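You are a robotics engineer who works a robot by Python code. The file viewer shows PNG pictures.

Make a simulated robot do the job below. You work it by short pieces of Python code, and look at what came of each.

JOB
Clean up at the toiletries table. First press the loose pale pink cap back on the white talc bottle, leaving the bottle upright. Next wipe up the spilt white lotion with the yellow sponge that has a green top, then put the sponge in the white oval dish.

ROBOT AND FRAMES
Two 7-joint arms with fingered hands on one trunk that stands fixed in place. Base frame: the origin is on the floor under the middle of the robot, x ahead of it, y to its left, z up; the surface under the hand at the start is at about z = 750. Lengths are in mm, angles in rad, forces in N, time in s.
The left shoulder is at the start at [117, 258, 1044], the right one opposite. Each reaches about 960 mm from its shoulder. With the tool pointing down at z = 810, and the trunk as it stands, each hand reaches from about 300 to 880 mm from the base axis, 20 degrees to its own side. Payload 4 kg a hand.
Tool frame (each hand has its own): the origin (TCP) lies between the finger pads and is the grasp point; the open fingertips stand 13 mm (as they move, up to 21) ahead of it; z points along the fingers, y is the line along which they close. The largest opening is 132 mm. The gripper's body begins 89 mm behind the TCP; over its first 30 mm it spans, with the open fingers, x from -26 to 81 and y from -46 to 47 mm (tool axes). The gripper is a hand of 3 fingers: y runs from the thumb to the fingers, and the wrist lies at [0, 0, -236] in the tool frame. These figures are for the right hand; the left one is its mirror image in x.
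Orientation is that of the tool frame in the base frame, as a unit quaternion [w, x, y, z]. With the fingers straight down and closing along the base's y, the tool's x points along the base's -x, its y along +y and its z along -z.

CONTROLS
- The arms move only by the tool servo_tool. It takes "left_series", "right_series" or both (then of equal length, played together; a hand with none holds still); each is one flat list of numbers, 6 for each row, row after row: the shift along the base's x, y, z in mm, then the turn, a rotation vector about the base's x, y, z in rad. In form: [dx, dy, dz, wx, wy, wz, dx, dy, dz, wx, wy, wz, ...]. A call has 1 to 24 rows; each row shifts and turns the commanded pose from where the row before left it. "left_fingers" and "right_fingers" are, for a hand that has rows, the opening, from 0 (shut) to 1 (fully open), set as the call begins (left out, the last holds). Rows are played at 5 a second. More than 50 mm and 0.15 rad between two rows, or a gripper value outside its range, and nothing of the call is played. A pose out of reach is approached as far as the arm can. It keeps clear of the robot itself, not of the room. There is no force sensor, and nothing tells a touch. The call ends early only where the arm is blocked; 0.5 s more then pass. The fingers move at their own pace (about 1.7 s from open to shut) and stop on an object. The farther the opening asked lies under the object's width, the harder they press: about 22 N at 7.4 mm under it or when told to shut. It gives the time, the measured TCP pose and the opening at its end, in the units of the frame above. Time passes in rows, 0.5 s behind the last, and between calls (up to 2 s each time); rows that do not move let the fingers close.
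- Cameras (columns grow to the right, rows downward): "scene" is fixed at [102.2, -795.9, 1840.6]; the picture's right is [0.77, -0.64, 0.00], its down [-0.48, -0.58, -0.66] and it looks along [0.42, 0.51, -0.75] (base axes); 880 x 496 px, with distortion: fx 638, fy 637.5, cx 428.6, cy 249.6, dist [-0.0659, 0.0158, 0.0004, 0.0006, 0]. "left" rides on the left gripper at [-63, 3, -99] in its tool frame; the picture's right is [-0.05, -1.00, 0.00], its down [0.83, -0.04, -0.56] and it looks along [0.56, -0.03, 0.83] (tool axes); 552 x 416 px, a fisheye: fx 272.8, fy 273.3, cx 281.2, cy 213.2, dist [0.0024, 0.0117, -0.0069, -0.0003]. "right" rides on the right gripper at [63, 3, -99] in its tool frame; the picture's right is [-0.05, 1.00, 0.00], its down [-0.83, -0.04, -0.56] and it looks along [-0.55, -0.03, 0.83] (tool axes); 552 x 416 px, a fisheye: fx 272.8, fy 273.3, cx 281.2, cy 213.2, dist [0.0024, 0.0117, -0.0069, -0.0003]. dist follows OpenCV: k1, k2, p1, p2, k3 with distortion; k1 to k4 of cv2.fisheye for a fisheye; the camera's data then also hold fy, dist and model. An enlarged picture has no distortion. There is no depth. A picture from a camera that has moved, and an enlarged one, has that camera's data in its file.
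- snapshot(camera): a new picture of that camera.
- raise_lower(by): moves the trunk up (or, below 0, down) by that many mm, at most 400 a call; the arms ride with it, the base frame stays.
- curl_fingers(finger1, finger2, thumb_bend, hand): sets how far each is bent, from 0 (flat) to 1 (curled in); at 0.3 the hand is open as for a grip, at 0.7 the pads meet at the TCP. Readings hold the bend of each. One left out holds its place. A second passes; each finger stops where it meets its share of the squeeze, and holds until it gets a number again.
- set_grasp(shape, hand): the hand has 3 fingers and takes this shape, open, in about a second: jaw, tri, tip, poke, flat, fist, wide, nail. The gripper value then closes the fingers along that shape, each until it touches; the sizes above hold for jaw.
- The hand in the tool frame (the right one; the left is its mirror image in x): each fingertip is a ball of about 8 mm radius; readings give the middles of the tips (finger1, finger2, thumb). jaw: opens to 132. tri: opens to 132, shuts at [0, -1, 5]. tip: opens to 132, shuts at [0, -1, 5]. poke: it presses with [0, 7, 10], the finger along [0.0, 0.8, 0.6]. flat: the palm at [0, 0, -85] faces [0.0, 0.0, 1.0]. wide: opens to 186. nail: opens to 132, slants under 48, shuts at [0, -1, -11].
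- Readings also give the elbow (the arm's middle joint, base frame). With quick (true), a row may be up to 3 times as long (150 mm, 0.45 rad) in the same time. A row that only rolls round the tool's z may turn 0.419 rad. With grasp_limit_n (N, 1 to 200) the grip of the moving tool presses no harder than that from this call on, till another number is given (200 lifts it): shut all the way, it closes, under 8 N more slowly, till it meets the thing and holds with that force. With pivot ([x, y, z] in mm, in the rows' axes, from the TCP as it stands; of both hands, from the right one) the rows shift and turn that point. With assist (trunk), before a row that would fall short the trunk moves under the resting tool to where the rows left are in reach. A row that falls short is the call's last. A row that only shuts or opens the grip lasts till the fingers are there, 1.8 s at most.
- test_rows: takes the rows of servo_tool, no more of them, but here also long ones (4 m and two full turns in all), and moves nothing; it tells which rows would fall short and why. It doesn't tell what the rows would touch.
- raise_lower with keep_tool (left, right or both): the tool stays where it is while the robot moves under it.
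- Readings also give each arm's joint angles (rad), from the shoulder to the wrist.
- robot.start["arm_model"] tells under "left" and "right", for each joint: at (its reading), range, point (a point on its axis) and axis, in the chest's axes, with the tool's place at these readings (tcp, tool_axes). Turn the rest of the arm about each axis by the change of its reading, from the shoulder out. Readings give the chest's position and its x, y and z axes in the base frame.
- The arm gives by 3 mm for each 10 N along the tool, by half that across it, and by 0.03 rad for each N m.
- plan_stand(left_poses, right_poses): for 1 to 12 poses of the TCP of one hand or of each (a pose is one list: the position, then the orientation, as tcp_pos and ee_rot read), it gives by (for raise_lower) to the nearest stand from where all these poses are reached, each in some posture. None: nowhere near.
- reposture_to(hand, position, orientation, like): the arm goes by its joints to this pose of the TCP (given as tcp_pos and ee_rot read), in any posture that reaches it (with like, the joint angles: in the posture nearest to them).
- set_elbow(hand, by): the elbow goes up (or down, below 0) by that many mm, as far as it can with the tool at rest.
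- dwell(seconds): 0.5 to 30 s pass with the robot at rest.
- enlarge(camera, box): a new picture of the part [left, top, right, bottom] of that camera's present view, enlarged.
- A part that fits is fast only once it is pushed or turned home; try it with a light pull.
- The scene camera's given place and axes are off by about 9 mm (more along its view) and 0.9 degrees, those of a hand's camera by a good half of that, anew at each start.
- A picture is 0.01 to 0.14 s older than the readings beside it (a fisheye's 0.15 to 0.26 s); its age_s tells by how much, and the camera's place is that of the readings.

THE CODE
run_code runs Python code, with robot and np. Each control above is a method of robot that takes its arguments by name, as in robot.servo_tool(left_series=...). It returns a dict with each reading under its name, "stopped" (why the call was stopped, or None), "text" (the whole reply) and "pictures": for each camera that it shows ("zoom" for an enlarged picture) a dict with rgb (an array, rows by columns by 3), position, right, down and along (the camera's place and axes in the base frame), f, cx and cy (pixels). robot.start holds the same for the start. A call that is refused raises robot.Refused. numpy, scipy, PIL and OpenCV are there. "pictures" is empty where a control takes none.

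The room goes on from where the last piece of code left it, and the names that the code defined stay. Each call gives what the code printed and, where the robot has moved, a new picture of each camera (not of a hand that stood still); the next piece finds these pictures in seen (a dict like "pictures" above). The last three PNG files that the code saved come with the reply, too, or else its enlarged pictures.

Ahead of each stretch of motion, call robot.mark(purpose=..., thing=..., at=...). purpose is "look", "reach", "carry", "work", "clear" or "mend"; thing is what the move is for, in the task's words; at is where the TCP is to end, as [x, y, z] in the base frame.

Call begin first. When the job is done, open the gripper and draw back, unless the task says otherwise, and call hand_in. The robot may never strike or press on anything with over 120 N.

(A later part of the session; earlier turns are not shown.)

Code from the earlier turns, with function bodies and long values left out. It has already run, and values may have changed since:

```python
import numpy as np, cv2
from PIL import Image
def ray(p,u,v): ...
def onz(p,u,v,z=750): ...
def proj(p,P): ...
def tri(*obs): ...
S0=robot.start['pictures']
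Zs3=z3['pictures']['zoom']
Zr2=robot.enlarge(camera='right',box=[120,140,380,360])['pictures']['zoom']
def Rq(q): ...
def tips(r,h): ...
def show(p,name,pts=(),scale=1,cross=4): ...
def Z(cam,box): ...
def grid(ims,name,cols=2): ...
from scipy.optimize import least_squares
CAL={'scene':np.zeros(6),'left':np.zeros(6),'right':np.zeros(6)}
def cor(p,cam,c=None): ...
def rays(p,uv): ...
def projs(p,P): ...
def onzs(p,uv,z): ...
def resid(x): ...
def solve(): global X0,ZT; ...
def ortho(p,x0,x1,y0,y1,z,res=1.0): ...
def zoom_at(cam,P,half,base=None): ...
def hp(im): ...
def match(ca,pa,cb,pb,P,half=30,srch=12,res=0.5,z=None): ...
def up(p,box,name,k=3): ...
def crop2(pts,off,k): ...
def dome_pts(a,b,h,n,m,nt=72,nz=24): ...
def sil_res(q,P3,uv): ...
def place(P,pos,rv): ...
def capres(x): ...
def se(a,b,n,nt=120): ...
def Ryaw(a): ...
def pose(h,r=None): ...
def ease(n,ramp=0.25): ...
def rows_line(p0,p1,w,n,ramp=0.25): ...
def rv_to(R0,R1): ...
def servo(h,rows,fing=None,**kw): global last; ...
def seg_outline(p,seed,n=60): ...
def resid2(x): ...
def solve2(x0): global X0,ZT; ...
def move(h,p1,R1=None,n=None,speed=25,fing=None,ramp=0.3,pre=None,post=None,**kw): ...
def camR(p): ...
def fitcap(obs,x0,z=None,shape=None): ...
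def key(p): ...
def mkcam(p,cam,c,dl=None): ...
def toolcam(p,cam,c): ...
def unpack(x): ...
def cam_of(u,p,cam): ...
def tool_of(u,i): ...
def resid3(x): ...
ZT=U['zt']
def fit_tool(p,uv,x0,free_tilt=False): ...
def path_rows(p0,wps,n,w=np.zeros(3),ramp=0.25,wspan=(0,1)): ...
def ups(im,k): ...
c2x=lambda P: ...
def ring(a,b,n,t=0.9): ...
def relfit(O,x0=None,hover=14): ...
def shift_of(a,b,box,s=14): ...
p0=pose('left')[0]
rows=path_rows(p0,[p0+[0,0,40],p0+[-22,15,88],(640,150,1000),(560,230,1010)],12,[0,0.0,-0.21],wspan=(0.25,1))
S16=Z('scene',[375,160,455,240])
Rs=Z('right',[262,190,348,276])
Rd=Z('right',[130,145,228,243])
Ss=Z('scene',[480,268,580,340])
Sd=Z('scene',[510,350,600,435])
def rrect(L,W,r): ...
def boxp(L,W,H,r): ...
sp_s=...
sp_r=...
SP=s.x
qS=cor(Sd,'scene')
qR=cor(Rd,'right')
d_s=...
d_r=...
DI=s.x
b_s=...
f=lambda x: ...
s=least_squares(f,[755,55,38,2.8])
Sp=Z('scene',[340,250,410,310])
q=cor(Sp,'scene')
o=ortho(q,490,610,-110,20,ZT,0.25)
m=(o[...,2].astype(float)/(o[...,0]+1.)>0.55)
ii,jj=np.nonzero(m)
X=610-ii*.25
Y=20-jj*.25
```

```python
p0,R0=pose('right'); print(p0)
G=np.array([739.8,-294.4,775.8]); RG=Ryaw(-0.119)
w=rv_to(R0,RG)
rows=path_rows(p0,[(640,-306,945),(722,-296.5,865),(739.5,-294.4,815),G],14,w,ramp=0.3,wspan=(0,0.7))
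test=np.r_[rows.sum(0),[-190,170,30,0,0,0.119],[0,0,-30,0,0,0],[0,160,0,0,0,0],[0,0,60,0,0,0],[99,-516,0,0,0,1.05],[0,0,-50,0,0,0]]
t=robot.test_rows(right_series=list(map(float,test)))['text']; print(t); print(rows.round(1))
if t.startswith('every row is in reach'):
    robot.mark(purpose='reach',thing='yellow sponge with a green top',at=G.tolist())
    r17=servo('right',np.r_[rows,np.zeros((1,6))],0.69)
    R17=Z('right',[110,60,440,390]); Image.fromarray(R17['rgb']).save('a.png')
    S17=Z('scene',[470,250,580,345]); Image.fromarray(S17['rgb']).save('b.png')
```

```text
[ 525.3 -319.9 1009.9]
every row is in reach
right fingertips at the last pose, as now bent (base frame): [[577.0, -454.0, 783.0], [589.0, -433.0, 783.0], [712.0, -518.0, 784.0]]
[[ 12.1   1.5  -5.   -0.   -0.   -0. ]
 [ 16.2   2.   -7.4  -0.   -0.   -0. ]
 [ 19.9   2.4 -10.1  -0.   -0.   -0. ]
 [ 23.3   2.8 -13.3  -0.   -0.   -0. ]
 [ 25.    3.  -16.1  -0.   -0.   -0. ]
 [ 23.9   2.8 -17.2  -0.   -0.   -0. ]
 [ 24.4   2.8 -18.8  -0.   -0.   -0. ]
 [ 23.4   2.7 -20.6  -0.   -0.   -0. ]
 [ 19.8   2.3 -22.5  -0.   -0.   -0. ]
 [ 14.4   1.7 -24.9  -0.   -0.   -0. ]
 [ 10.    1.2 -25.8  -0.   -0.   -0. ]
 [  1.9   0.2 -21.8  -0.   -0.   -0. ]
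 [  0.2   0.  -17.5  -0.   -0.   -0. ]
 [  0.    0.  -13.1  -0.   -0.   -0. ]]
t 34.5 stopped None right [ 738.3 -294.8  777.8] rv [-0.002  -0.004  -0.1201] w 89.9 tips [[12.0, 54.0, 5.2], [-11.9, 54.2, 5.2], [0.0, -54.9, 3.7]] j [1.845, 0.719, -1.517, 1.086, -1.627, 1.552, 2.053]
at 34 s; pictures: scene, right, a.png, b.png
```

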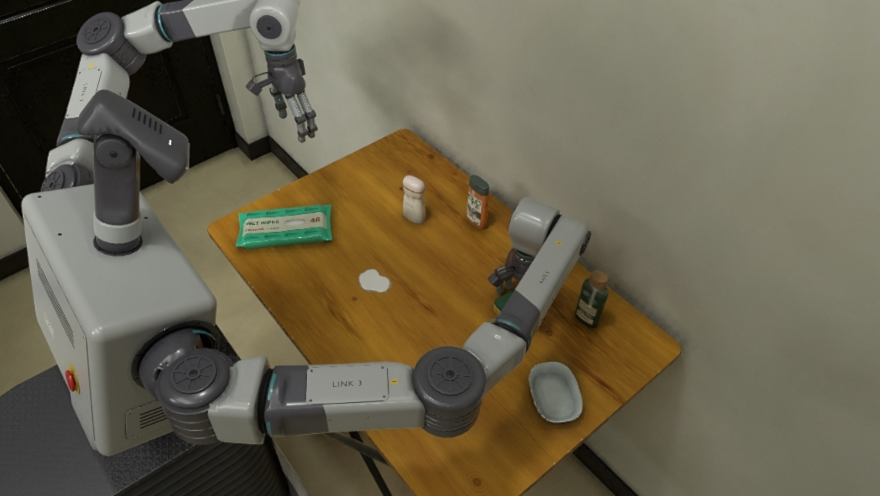

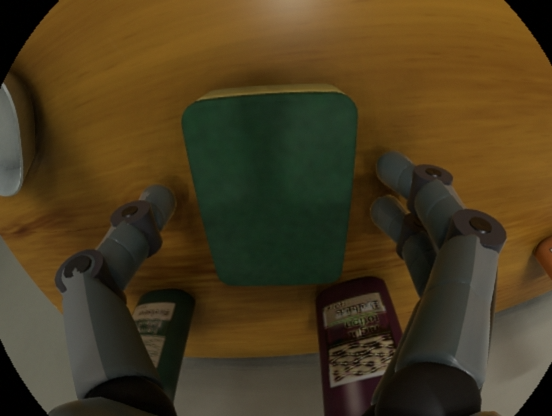

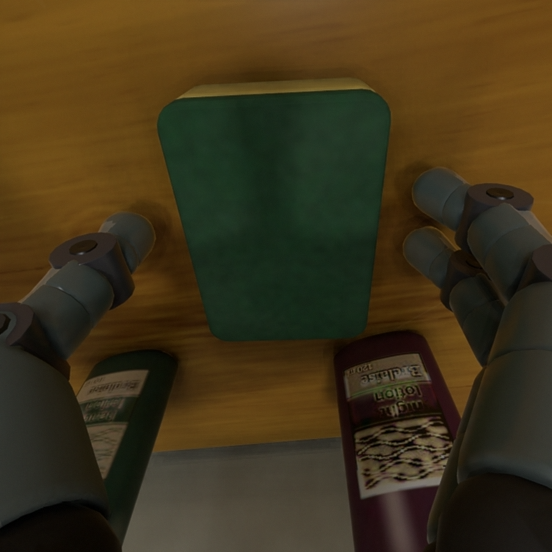

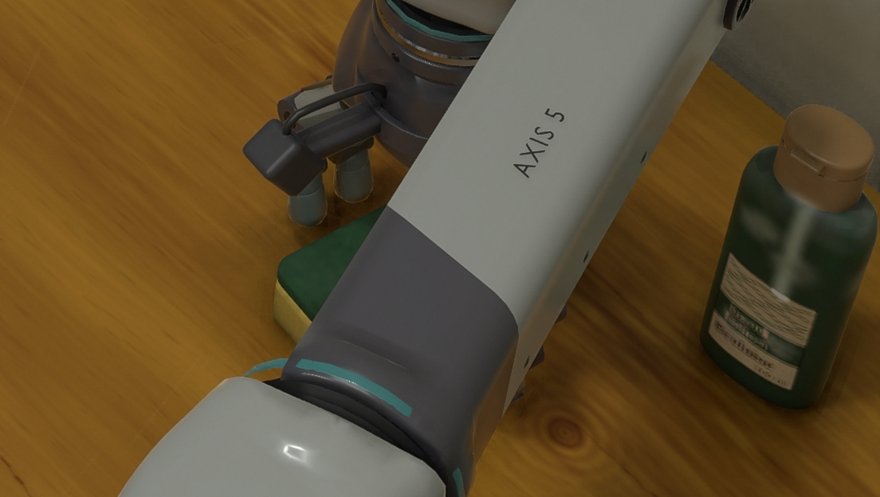

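```python
def sponge_tool(p,uv,x0=(0,0,26,0,0,0),tilt=False):
    q=toolcam(p,'right',CAL['right']); P0=boxp(*SP[3:7])*[1,1,-1]
    f=lambda x: np.r_[sil_res(q,place(P0,x[:3],[x[4],x[5],x[3]]),uv),np.array(x[4:6])*(2 if tilt else 200)]
    s=least_squares(f,x0,loss='soft_l1',f_scale=0.3,x_scale=[1,1,1,.03,.03,.03]); print('sponge bottom centre in tool',s.x,'rms',np.sqrt(np.mean(s.fun**2))); return s.x
o17=[(195,85),(270,81),(350,78),(386,100),(391,122),(380,220),(368,325),(358,337),(290,340),(220,340),(210,330),(185,230),(158,125),(163,107)]
sponge_tool(R17,o17)
```

```text
sponge bottom centre in tool [-2.3228  1.2108 26.3853  0.006  -0.0001 -0.0003] rms 0.26347379333185034
at 34 s; pictures: none, as the robot has not moved
```

```python
r18=servo('right',[[2,0.8,-1.5,0,0,0],[0]*6,[0]*6],0.0,grasp_limit_n=20)
R18=Z('right',[110,60,440,390])
robot.mark(purpose='carry',thing='yellow sponge with a green top',at=[549,-140,780])
r19=servo('right',[[-1,0,6,0,0,0],[-6,3,12,0,0,0.005]])
R19=Z('right',[110,60,440,390]); grid([R18,R19],'a.png')
```

```text
t 35.5 stopped None right [ 740.3 -293.2  776. ] rv [-0.002  -0.004  -0.1181] w 72.9 tips [[12.1, 42.2, 4.8], [-11.5, 42.6, 4.9], [0.1, -47.3, 4.3]] j [1.843, 0.712, -1.517, 1.075, -1.627, 1.55, 2.051]
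t 36.4 stopped None right [ 733.4 -291.   795.1] rv [-0.002  -0.004  -0.1201] w 53.0 tips [[12.3, 32.3, 6.0], [-12.2, 31.5, 6.1], [0.4, -39.2, 5.1]] j [1.868, 0.73, -1.508, 1.114, -1.621, 1.581, 2.073]
at 36 s; pictures: scene, right, a.png
```

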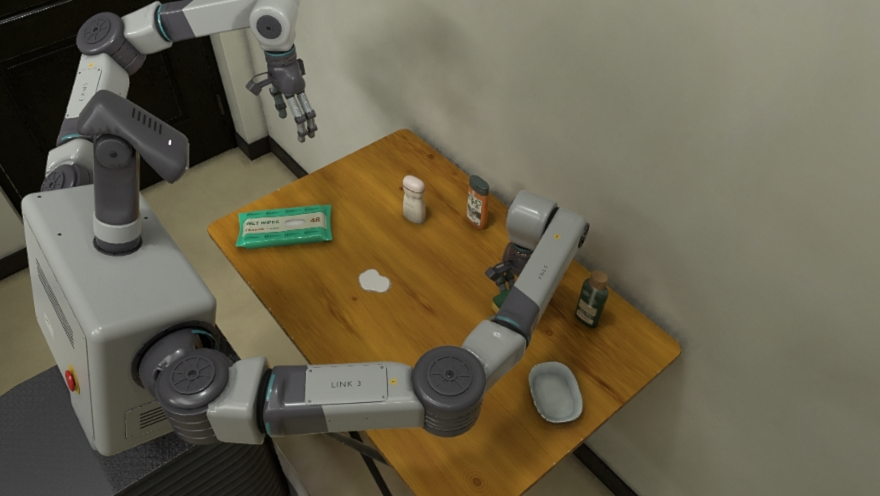

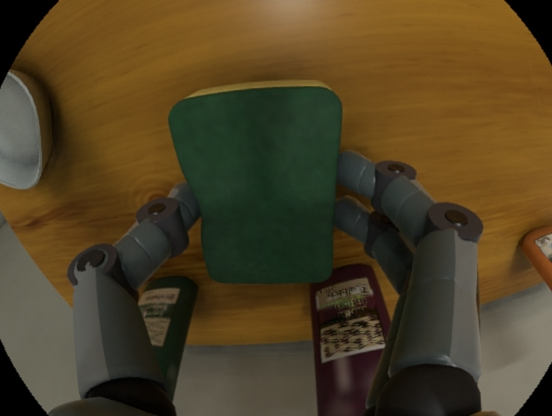

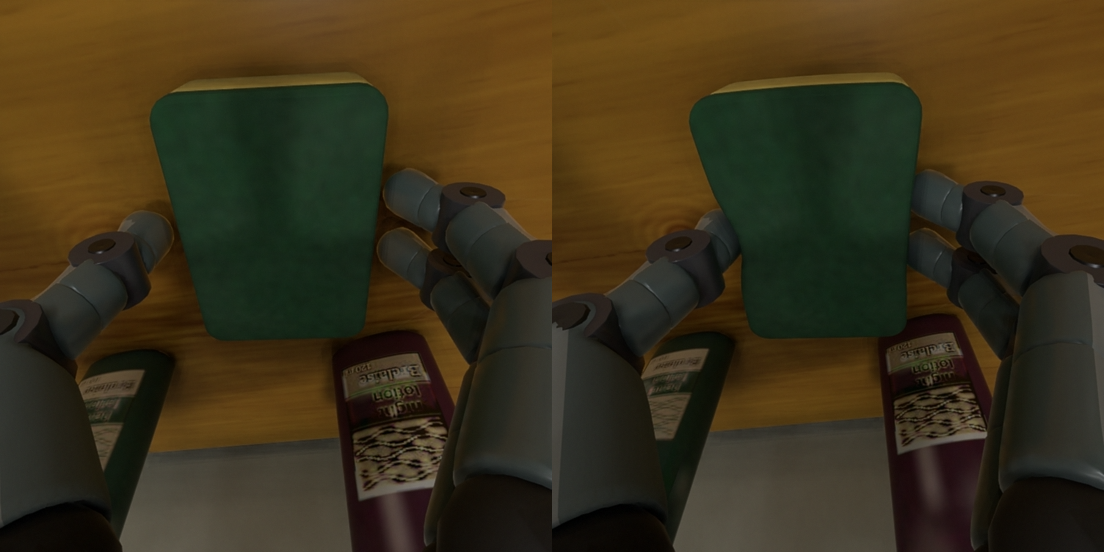

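```python
R19b=Z('right',[150,60,380,300]); Image.fromarray(ups(R19b['rgb'],2)).save('a.png')
S19=Z('scene',[465,265,545,335]); Image.fromarray(S19['rgb']).save('b.png')
L19=Z('left',[0,170,60,240]); Image.fromarray(L19['rgb']).save('c.png')
o19=np.array([(733,80),(810,76),(893,72),(917,95),(922,118),(906,322),(896,334),(830,338),(762,337),(750,326),(689,120),(695,102)])-[552,0]
sponge_tool(R19,o19,tilt=True)
```

```text
sponge bottom centre in tool [-0.629  -3.6133 26.8759 -0.0005 -0.0341  0.0028] rms 0.2935487271394181
at 36 s; pictures: a.png, b.png, c.png
```

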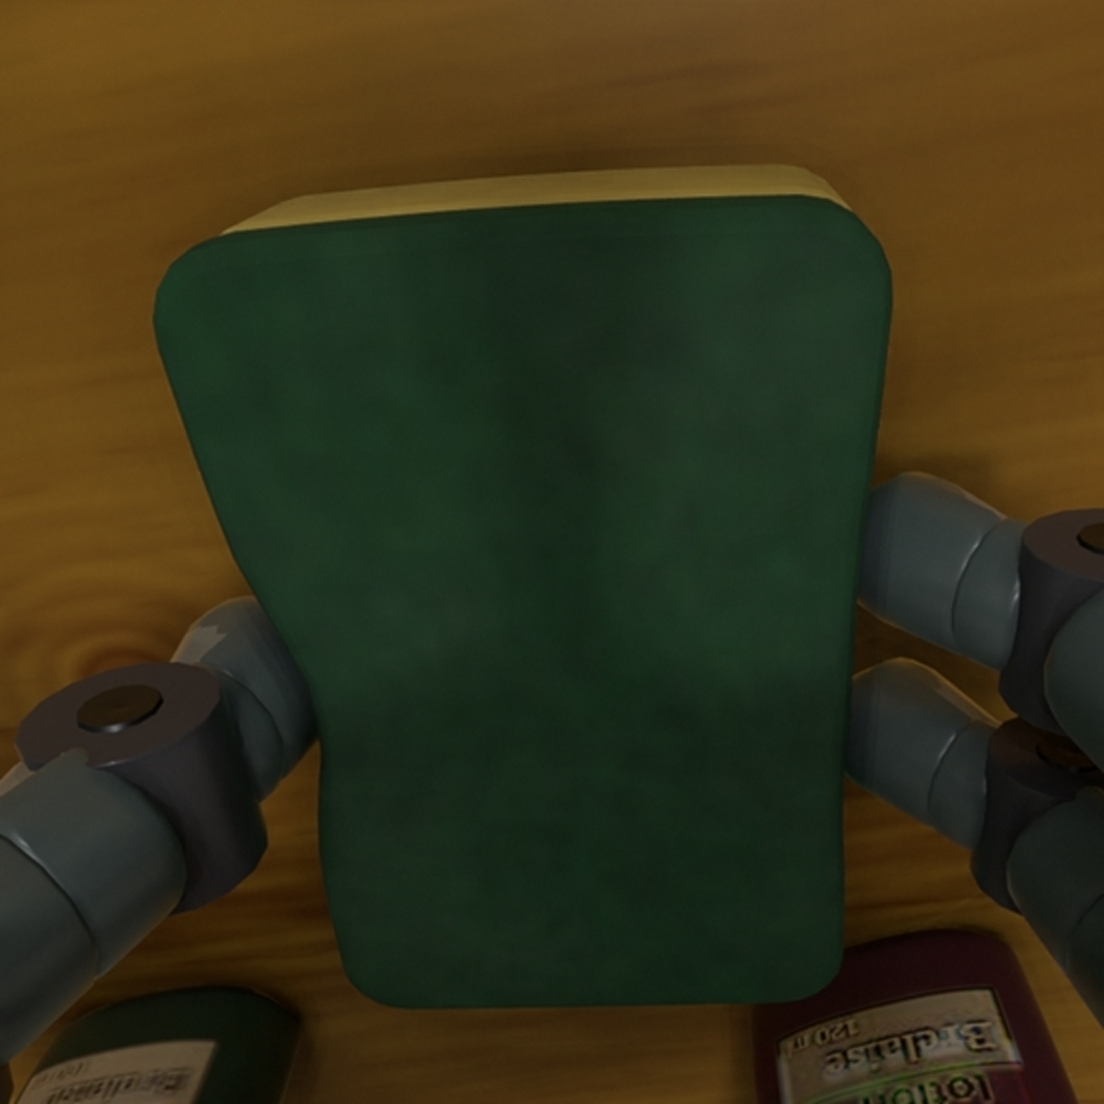

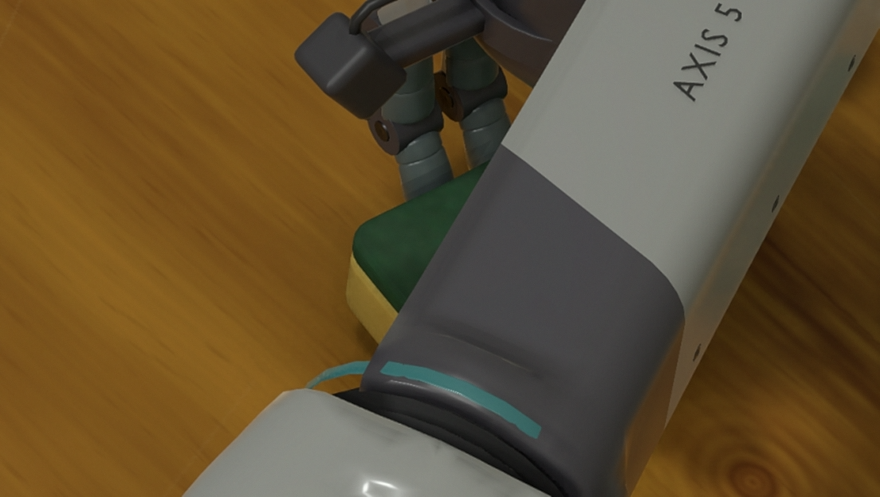

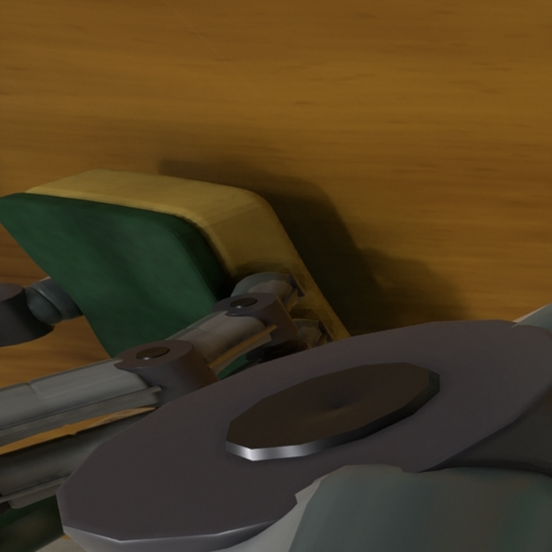

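```python
p0,R0=pose('right')
W0=np.array([548.7,-120,773.8])
robot.mark(purpose='carry',thing='yellow sponge with a green top',at=W0.tolist())
w=rv_to(R0,Ryaw(0.0))
rows=path_rows(p0,[(690,-258,815),(610,-190,815),(560,-138,797),(549.5,-123,781),W0],12,w,ramp=0.3,wspan=(0,0.8))
print(rows.round(1))
r20=servo('right',rows)
R20=Z('right',[110,20,440,350]); L20=Z('left',[20,40,150,170]); S20=Z('scene',[335,235,455,335])
grid([R20,L20],'a.png'); Image.fromarray(S20['rgb']).save('b.png')
```

```text
[[ -9.1   6.7   5.8   0.    0.    0. ]
 [-12.9   9.7   7.7   0.    0.    0. ]
 [-16.7  12.9   6.    0.    0.    0. ]
 [-20.8  16.7   0.4   0.    0.    0. ]
 [-21.6  17.8   0.    0.    0.    0. ]
 [-21.4  18.3   0.    0.    0.    0. ]
 [-20.5  18.7   0.    0.    0.    0. ]
 [-20.2  19.5  -3.1   0.    0.    0. ]
 [-18.8  19.5  -7.7   0.    0.    0. ]
 [-12.7  15.   -8.3   0.    0.    0. ]
 [ -8.1  11.  -11.4   0.    0.    0. ]
 [ -1.8   5.2 -10.7   0.    0.    0. ]]
t 39.3 stopped None right [ 547.4 -119.   775.6] rv [0.002 0.004 0.004] w 33.3 tips [[11.7, 3.2, 4.9], [-12.3, 3.7, 5.2], [-0.3, -46.8, 4.1]] j [1.827, 0.731, -1.546, 1.794, -1.634, 1.555, 2.628]
at 40 s; pictures: scene, right, a.png, b.png
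```

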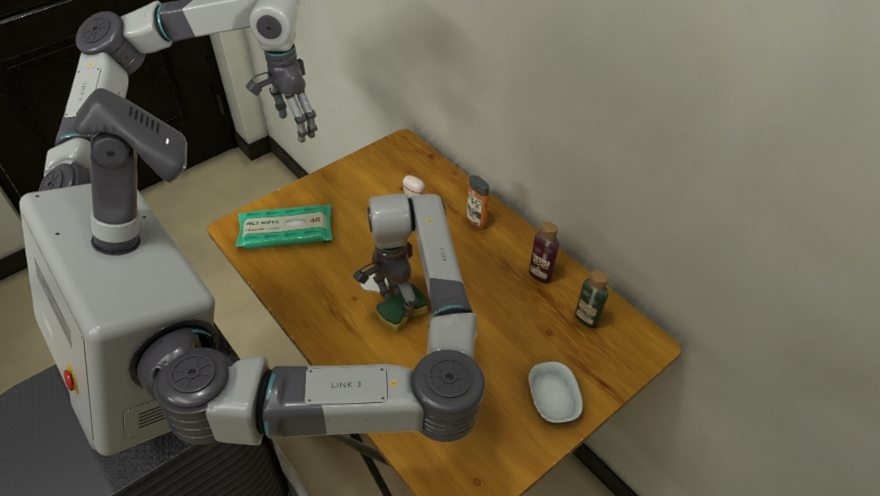

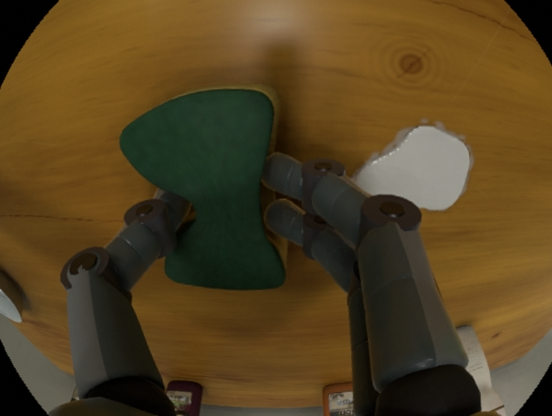

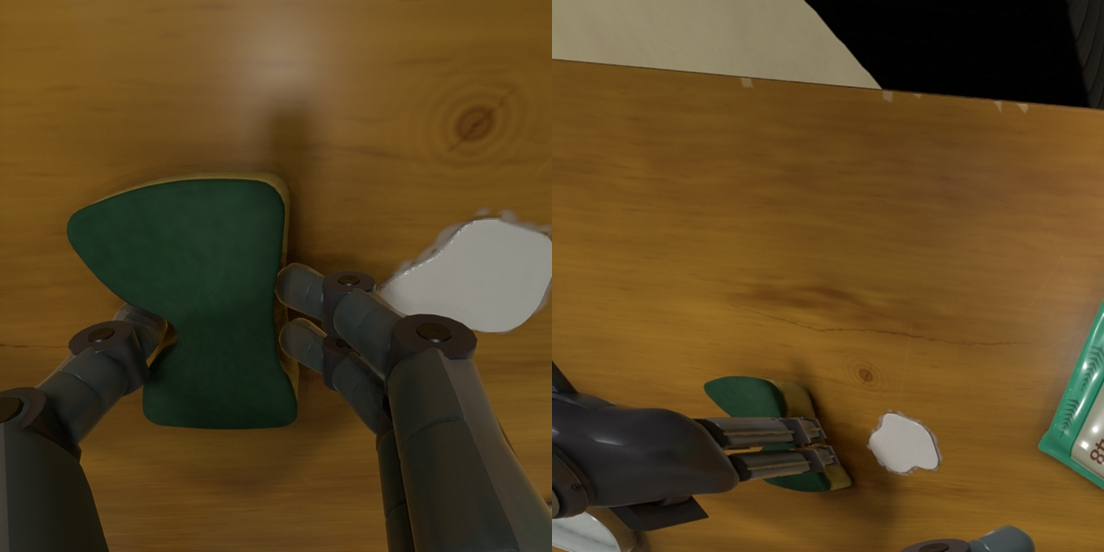

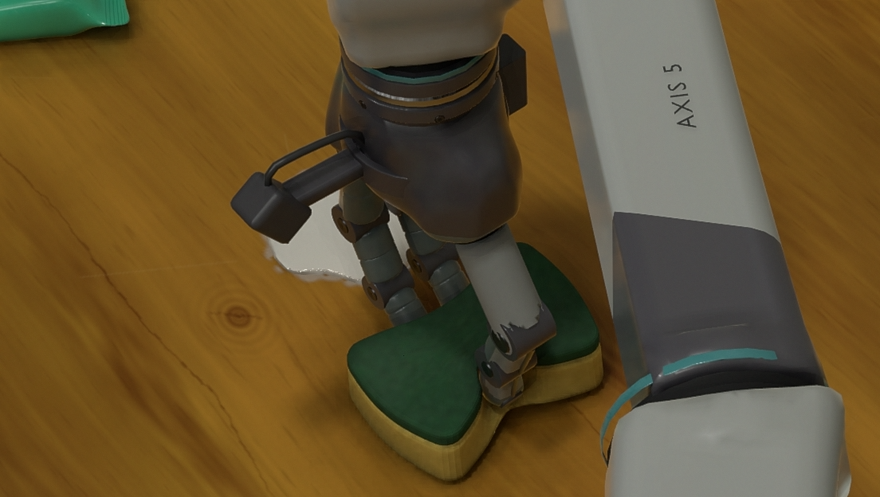

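```python
robot.mark(purpose='work',thing='spilt white lotion',at=[548.7,-120,774])
r21=servo('right',[[0]*6,[0]*6,[0]*6],0.36,grasp_limit_n=12)
R21=Z('right',[110,20,440,350]); L21=Z('left',[35,70,125,160]); S21=Z('scene',[350,255,450,340])
grid([R21,L21],'a.png'); Image.fromarray(S21['rgb']).save('b.png')
```

```text
t 41.6 stopped None right [ 548.  -117.7  775.1] rv [-0.002  0.     0.004] w 45.4 tips [[11.6, 28.0, 5.2], [-11.2, 29.0, 4.9], [0.5, -34.1, 4.5]] j [1.827, 0.728, -1.548, 1.794, -1.639, 1.553, 2.632]
at 42 s; pictures: scene, right, a.png, b.png
```

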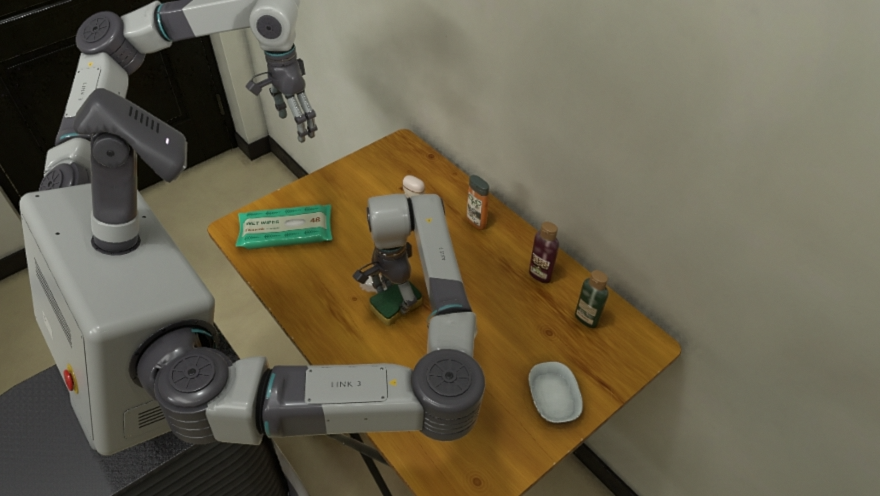

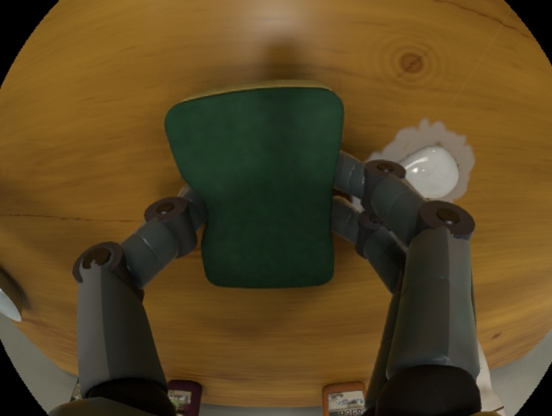

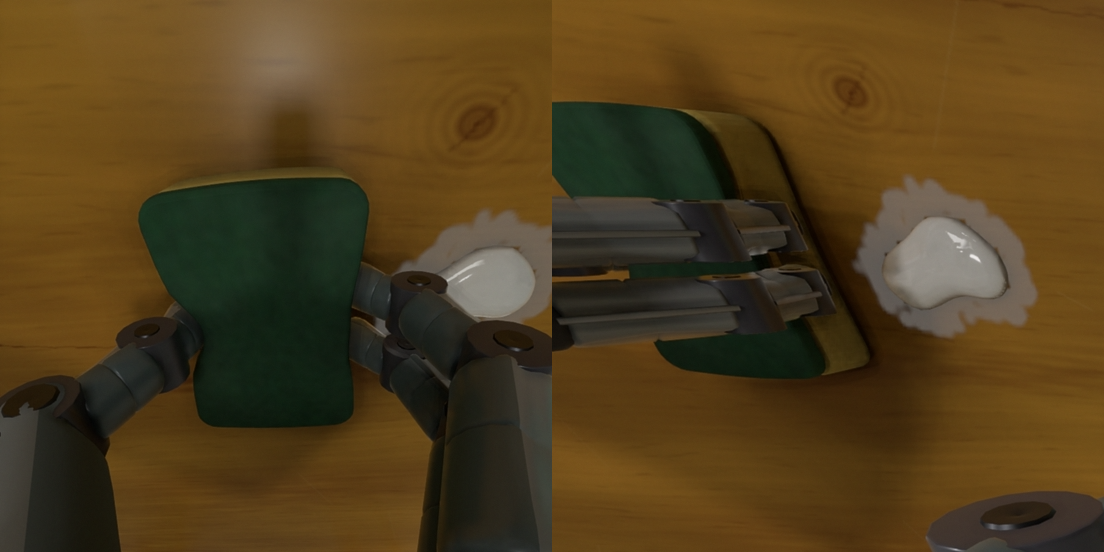

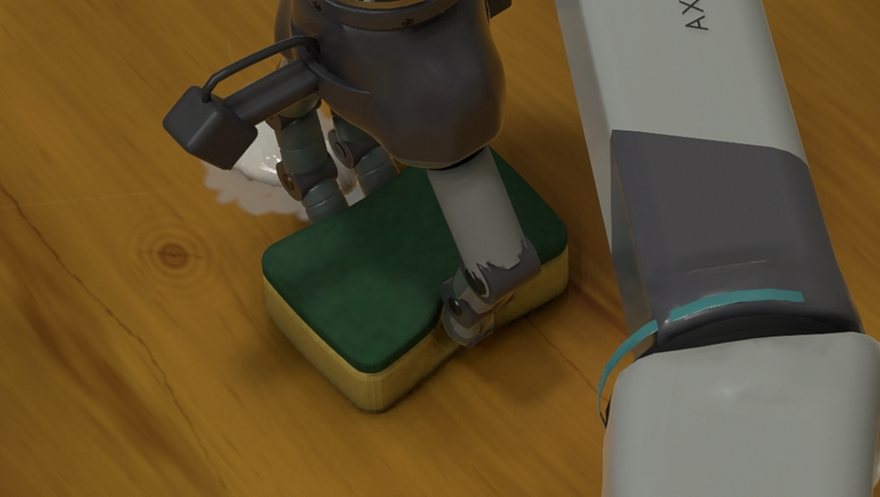

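```python
robot.mark(purpose='work',thing='spilt white lotion',at=[548.7,36,772])
rows=rows_line([0,0,0],[0,154,0],np.zeros(3),14,0.15); rows[0,2]=-1.5; rows[1,2]=-1
r22=servo('right',rows)
R22=Z('right',[20,40,380,400]); L22=Z('left',[45,30,185,170]); S22=Z('scene',[320,225,440,335])
grid([R22,L22],'a.png'); Image.fromarray(S22['rgb']).save('b.png')
```

```text
t 45.0 stopped None right [547.9  34.8 772.9] rv [-0.008 -0.002  0.004] w 47.7 tips [[11.7, 27.9, 5.5], [-12.2, 27.9, 5.1], [0.3, -38.6, 5.2]] j [1.815, 0.297, -1.538, 1.532, -1.663, 1.578, 2.8]
at 45 s; pictures: scene, right, a.png, b.png
```

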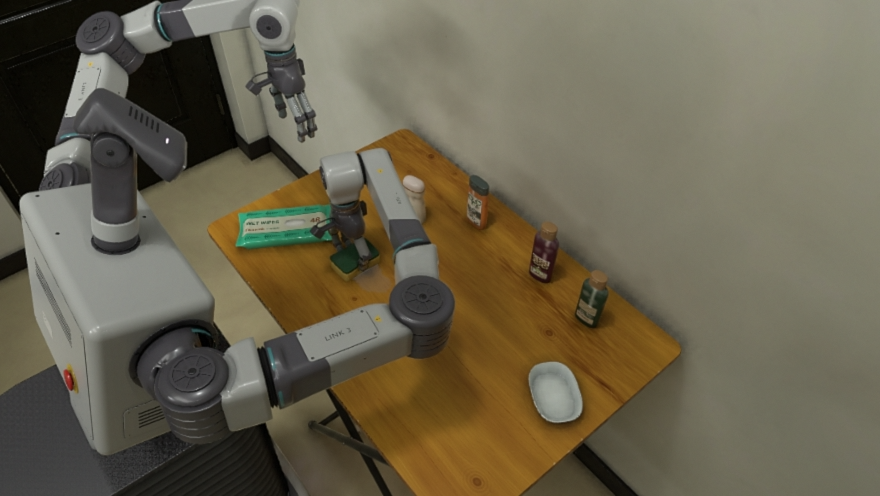

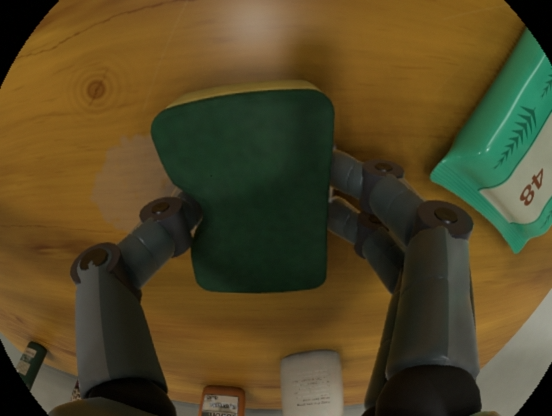

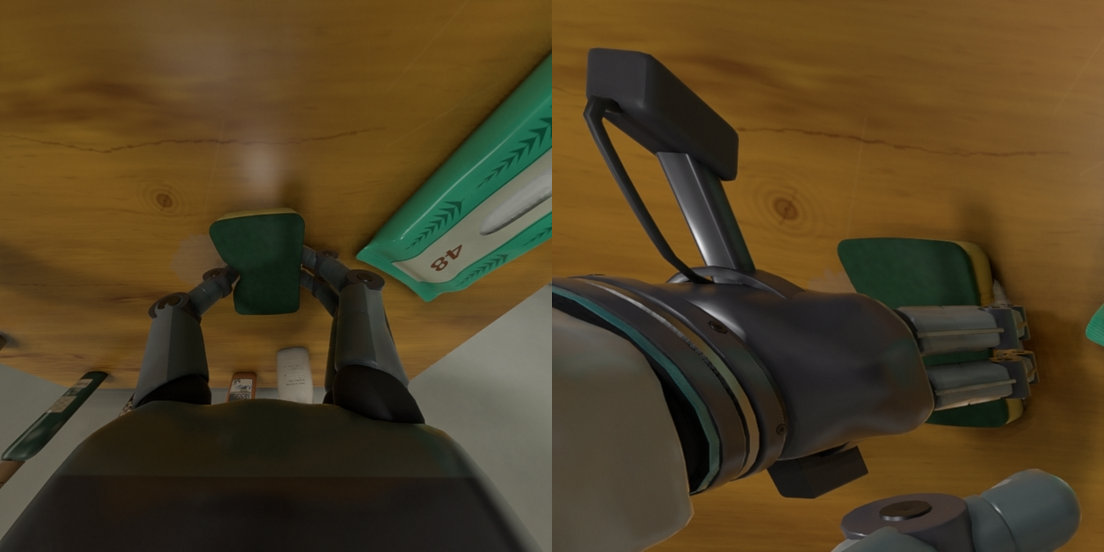

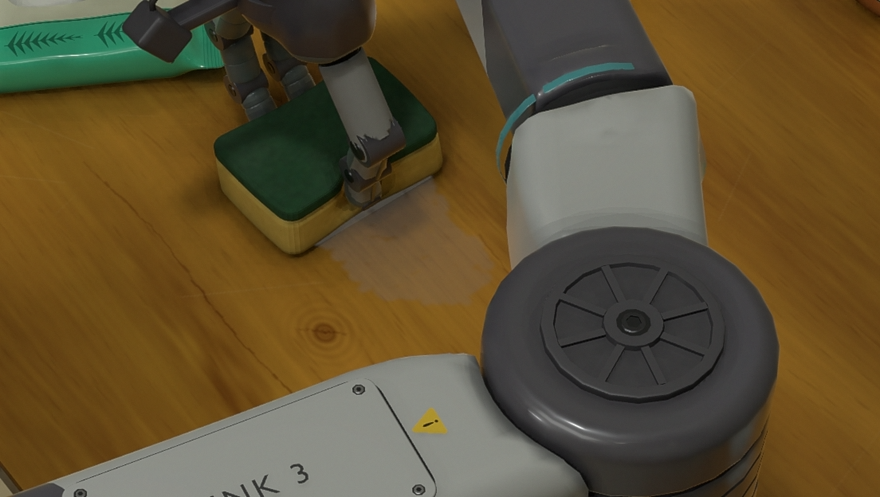

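```python
a=Z('left',[135,80,185,140]); b=Z('right',[300,110,400,250]); c=Z('right',[70,110,200,240])
grid([a,b,c],'a.png',3)
```

```text
at 46 s; pictures: a.png
```

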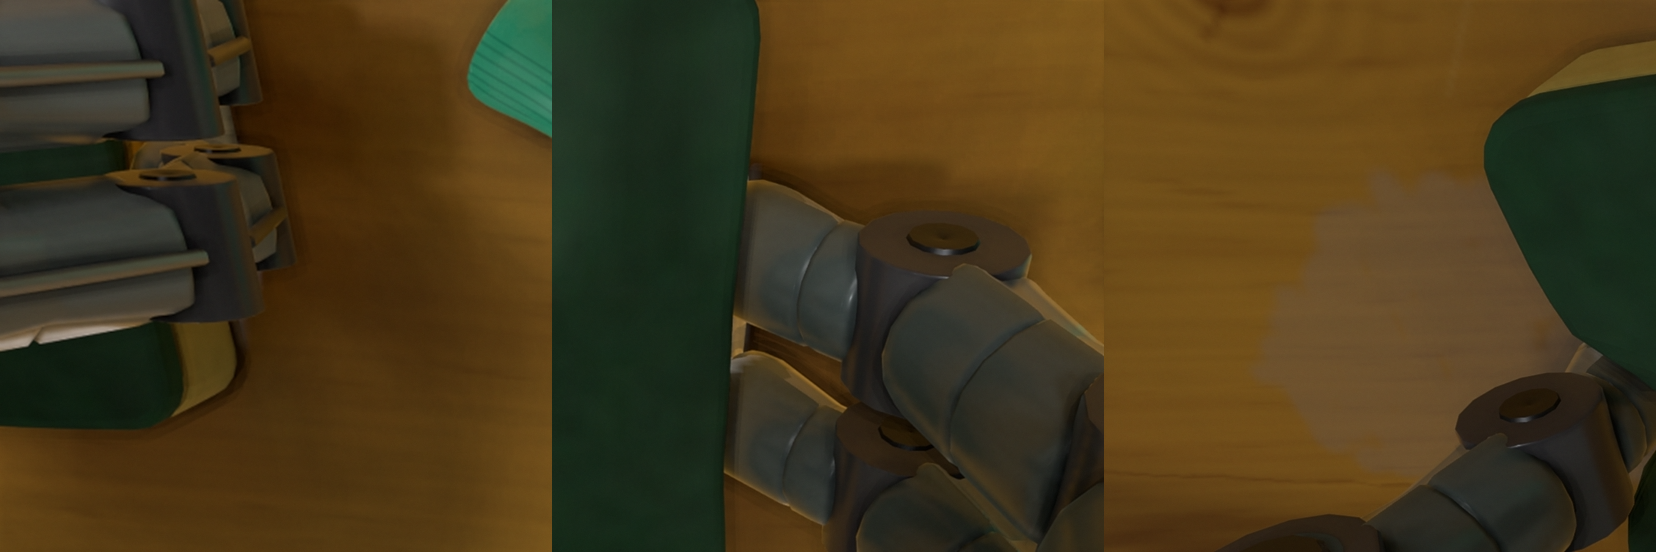

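```python
robot.mark(purpose='work',thing='spilt white lotion',at=[548.7,-118,769])
rows=np.r_[[[0,6,-1.5,0,0,0],[0,6,-1.5,0,0,0]],rows_line([0,0,0],[0,-165,0],np.zeros(3),15,0.15)]
r23=servo('right',rows,0.33)
def views():
    a=Z('right',[150,60,520,300]); b=Z('left',[45,30,185,170]); c=Z('scene',[320,225,440,335])
    Image.fromarray(ups(b['rgb'],2)).save('a.png'); Image.fromarray(c['rgb']).save('b.png'); return a,b,c
V23=views()
```

```text
t 49.4 stopped None right [ 547.5 -116.4  771.1] rv [ 0.002 -0.002  0.008] w 43.3 tips [[11.8, 29.3, 5.5], [-12.0, 28.5, 6.0], [0.8, -34.7, 5.6]] j [1.798, 0.724, -1.531, 1.787, -1.658, 1.557, 2.628]
at 50 s; pictures: scene, right, a.png, b.png
```

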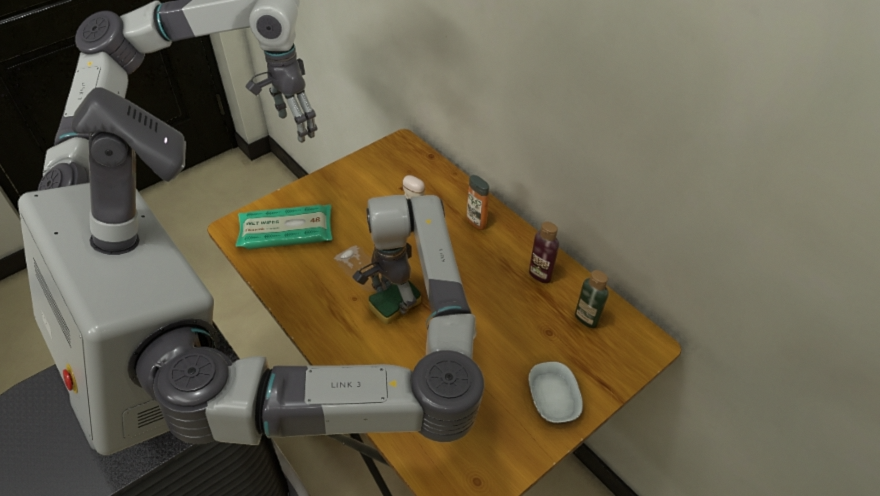

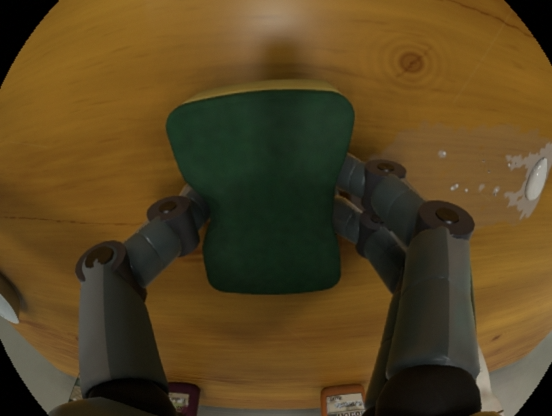

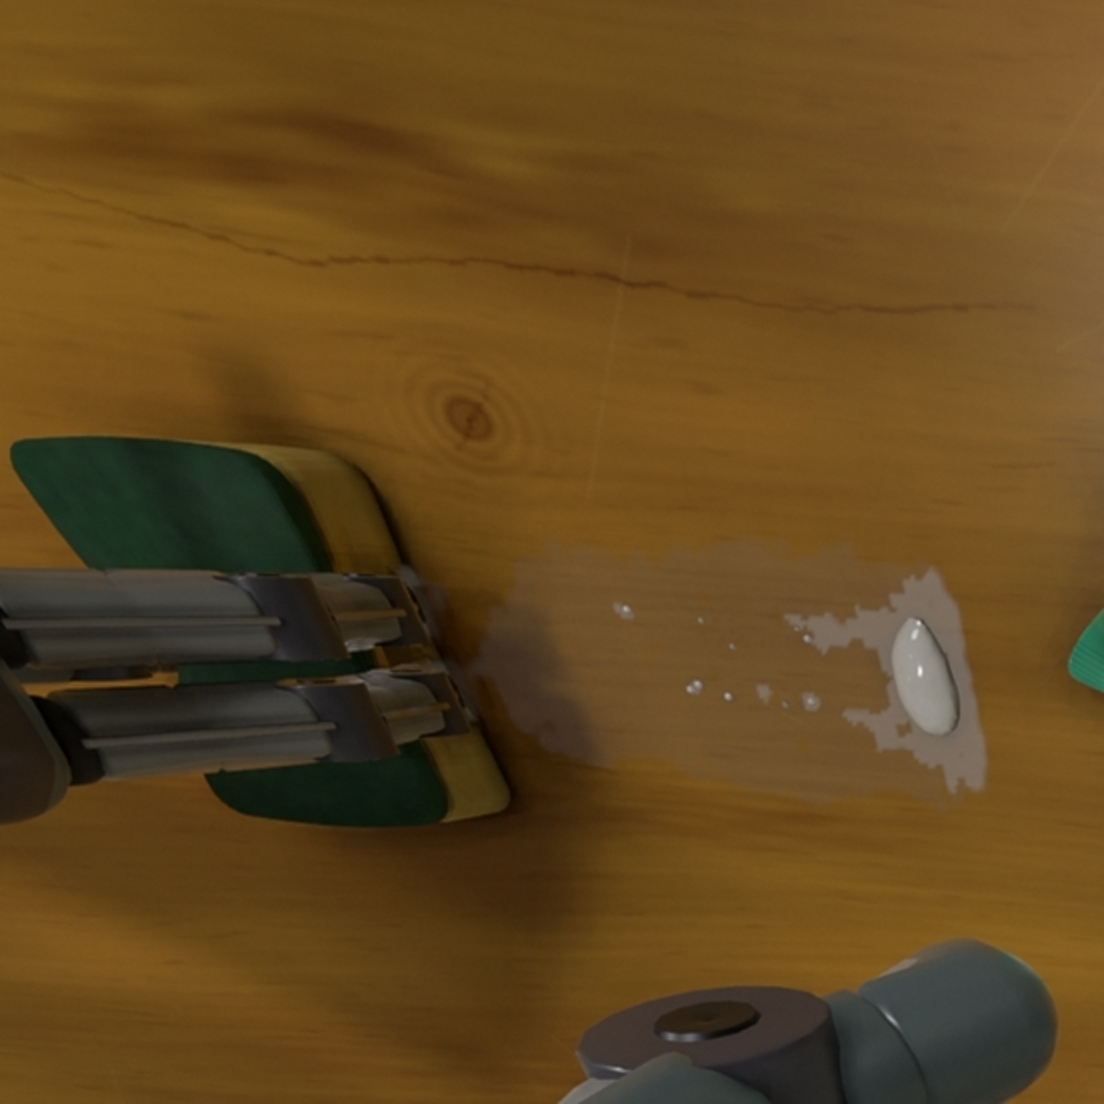

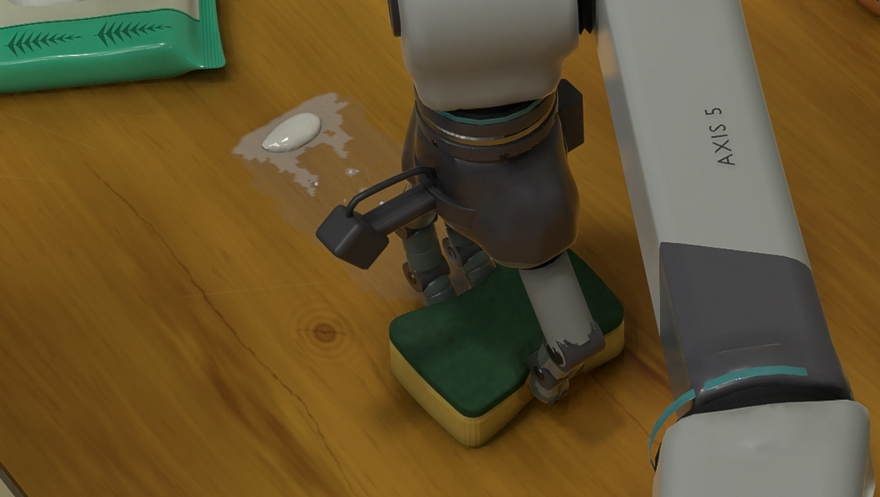

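```python
def topview(name,box=(480,630,-170,160)):
    l=Z('left',[55,45,205,165]); o=ortho(cor(l,'left'),*box,ZT,0.3)
    s_=Z('scene',[305,215,425,325]); o2=ortho(cor(s_,'scene'),*box,ZT,0.3)
    for im in (o,o2):
        for y in range(-150,160,50): j=int((box[3]-y)/0.3); cv2.line(im,(j,0),(j,12),(255,255,255),1); cv2.putText(im,str(y),(j-14,26),0,0.45,(255,255,255),1)
        for x in range(500,630,25): i=int((box[1]-x)/0.3); cv2.line(im,(0,i),(10,i),(255,255,255),1); cv2.putText(im,str(x),(12,i+4),0,0.45,(255,255,255),1)
    grid([o,o2],name,1); return o,o2
T23=topview('a.png')
```

```text
at 50 s; pictures: a.png
```

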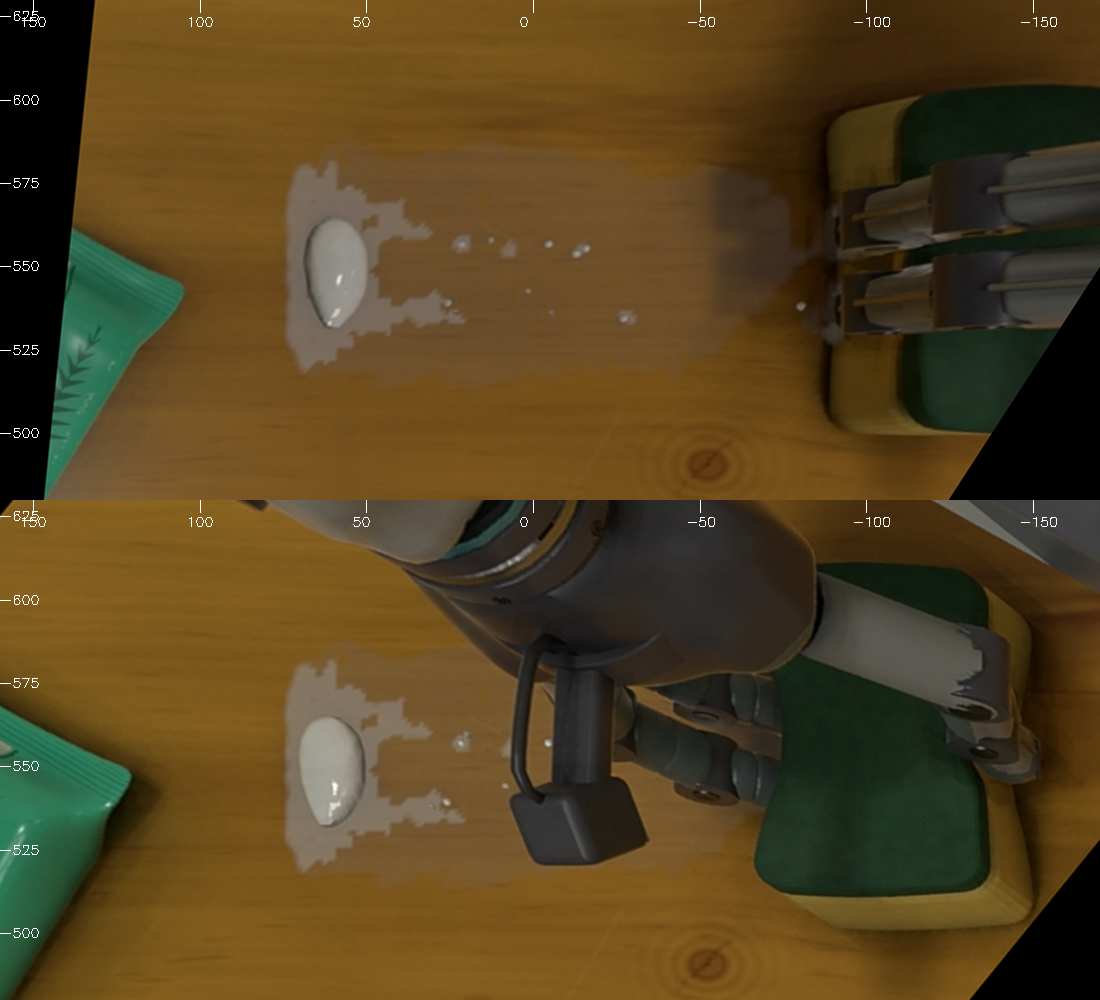

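```python
p0,_=pose('right'); p0=np.array([547.6,-117,768.6])
robot.mark(purpose='work',thing='spilt white lotion',at=[549,55,769])
rows=path_rows(p0,[(547.8,-113,783),(548,-85,793),(548.6,25,793),(549,51,786),(549,55,776),(549,55,769)],12,ramp=0.3)
print(rows.round(1))
r24=servo('right',np.r_[rows,np.zeros((10,6))])
a=Z('right',[280,100,480,280]); b=Z('left',[130,70,200,140]); c=Z('scene',[305,215,405,305]); grid([a,b],'a.png'); Image.fromarray(c['rgb']).save('b.png')
```

```text
[[ 0.1  1.8 10.   0.   0.   0. ]
 [ 0.1  6.4  7.9  0.   0.   0. ]
 [ 0.1 17.1  5.9  0.   0.   0. ]
 [ 0.1 20.2  0.6  0.   0.   0. ]
 [ 0.1 20.5  0.   0.   0.   0. ]
 [ 0.1 20.8  0.   0.   0.   0. ]
 [ 0.1 20.9  0.   0.   0.   0. ]
 [ 0.1 20.7  0.   0.   0.   0. ]
 [ 0.2 20.4 -0.5  0.   0.   0. ]
 [ 0.3 16.7 -4.8  0.   0.   0. ]
 [ 0.   6.3 -9.6  0.   0.   0. ]
 [ 0.   0.2 -9.1  0.   0.   0. ]]
t 54.3 stopped None right [550.9  54.6 770.9] rv [0.002 0.    0.006] w 43.8 tips [[12.6, 27.3, 4.5], [-12.1, 26.7, 5.8], [-0.1, -34.7, 4.0]] j [1.819, 0.244, -1.543, 1.484, -1.662, 1.566, 2.803]
at 54 s; pictures: scene, right, a.png, b.png
```

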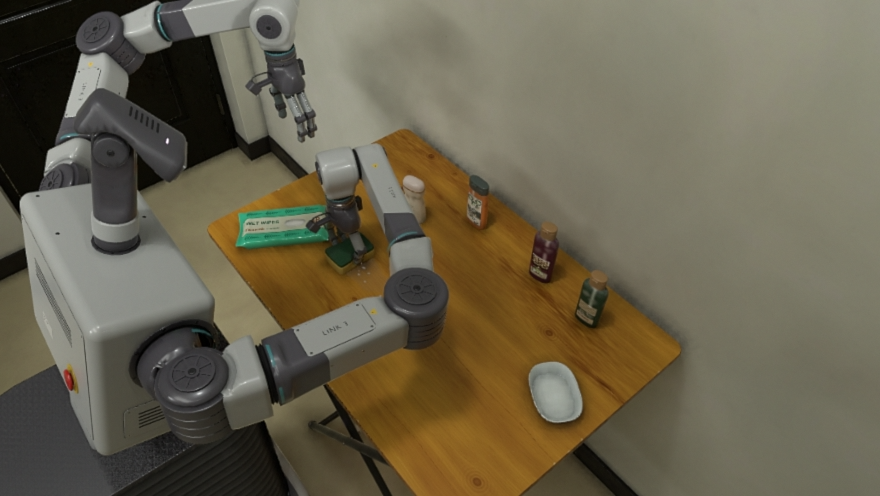

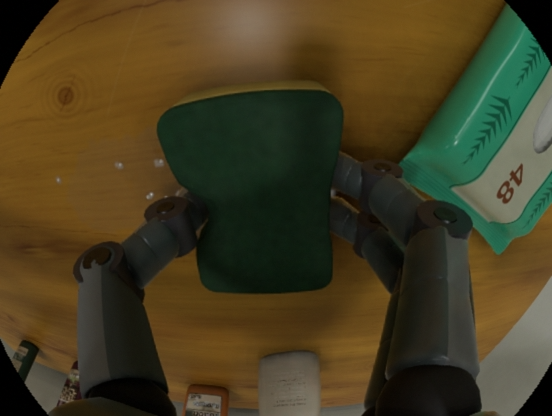

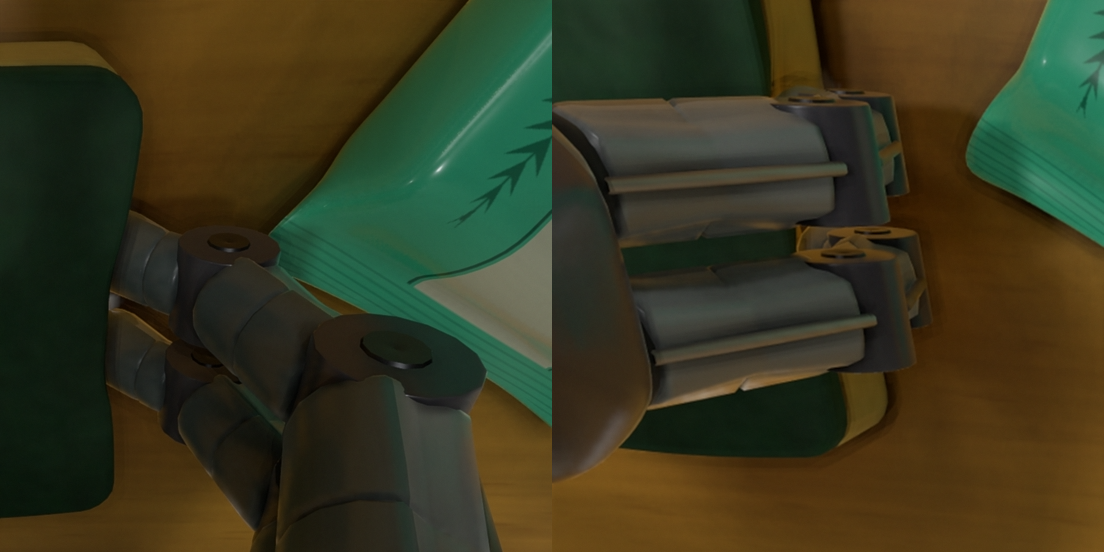

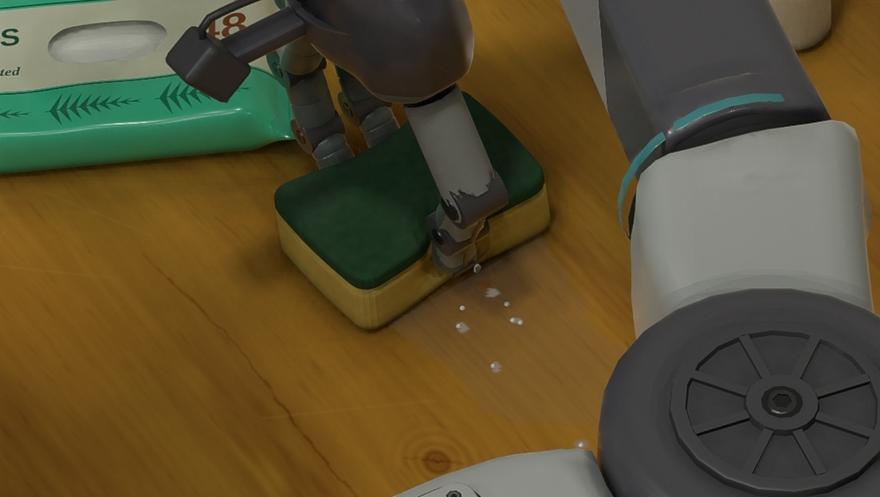

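```python
robot.mark(purpose='work',thing='spilt white lotion',at=[549,-112,769])
rows=rows_line([0,0,0],[-1,-167,0],np.zeros(3),24,0.12)
r25=servo('right',rows)
T25=topview('a.png',(480,630,-190,140))
```

```text
t 59.7 stopped None right [ 548.2 -109.2  771.1] rv [ 0.006 -0.004  0.006] w 43.1 tips [[12.1, 29.3, 6.1], [-11.9, 29.0, 5.8], [0.2, -33.8, 5.6]] j [1.817, 0.707, -1.543, 1.782, -1.646, 1.548, 2.637]
at 60 s; pictures: scene, right, a.png
```

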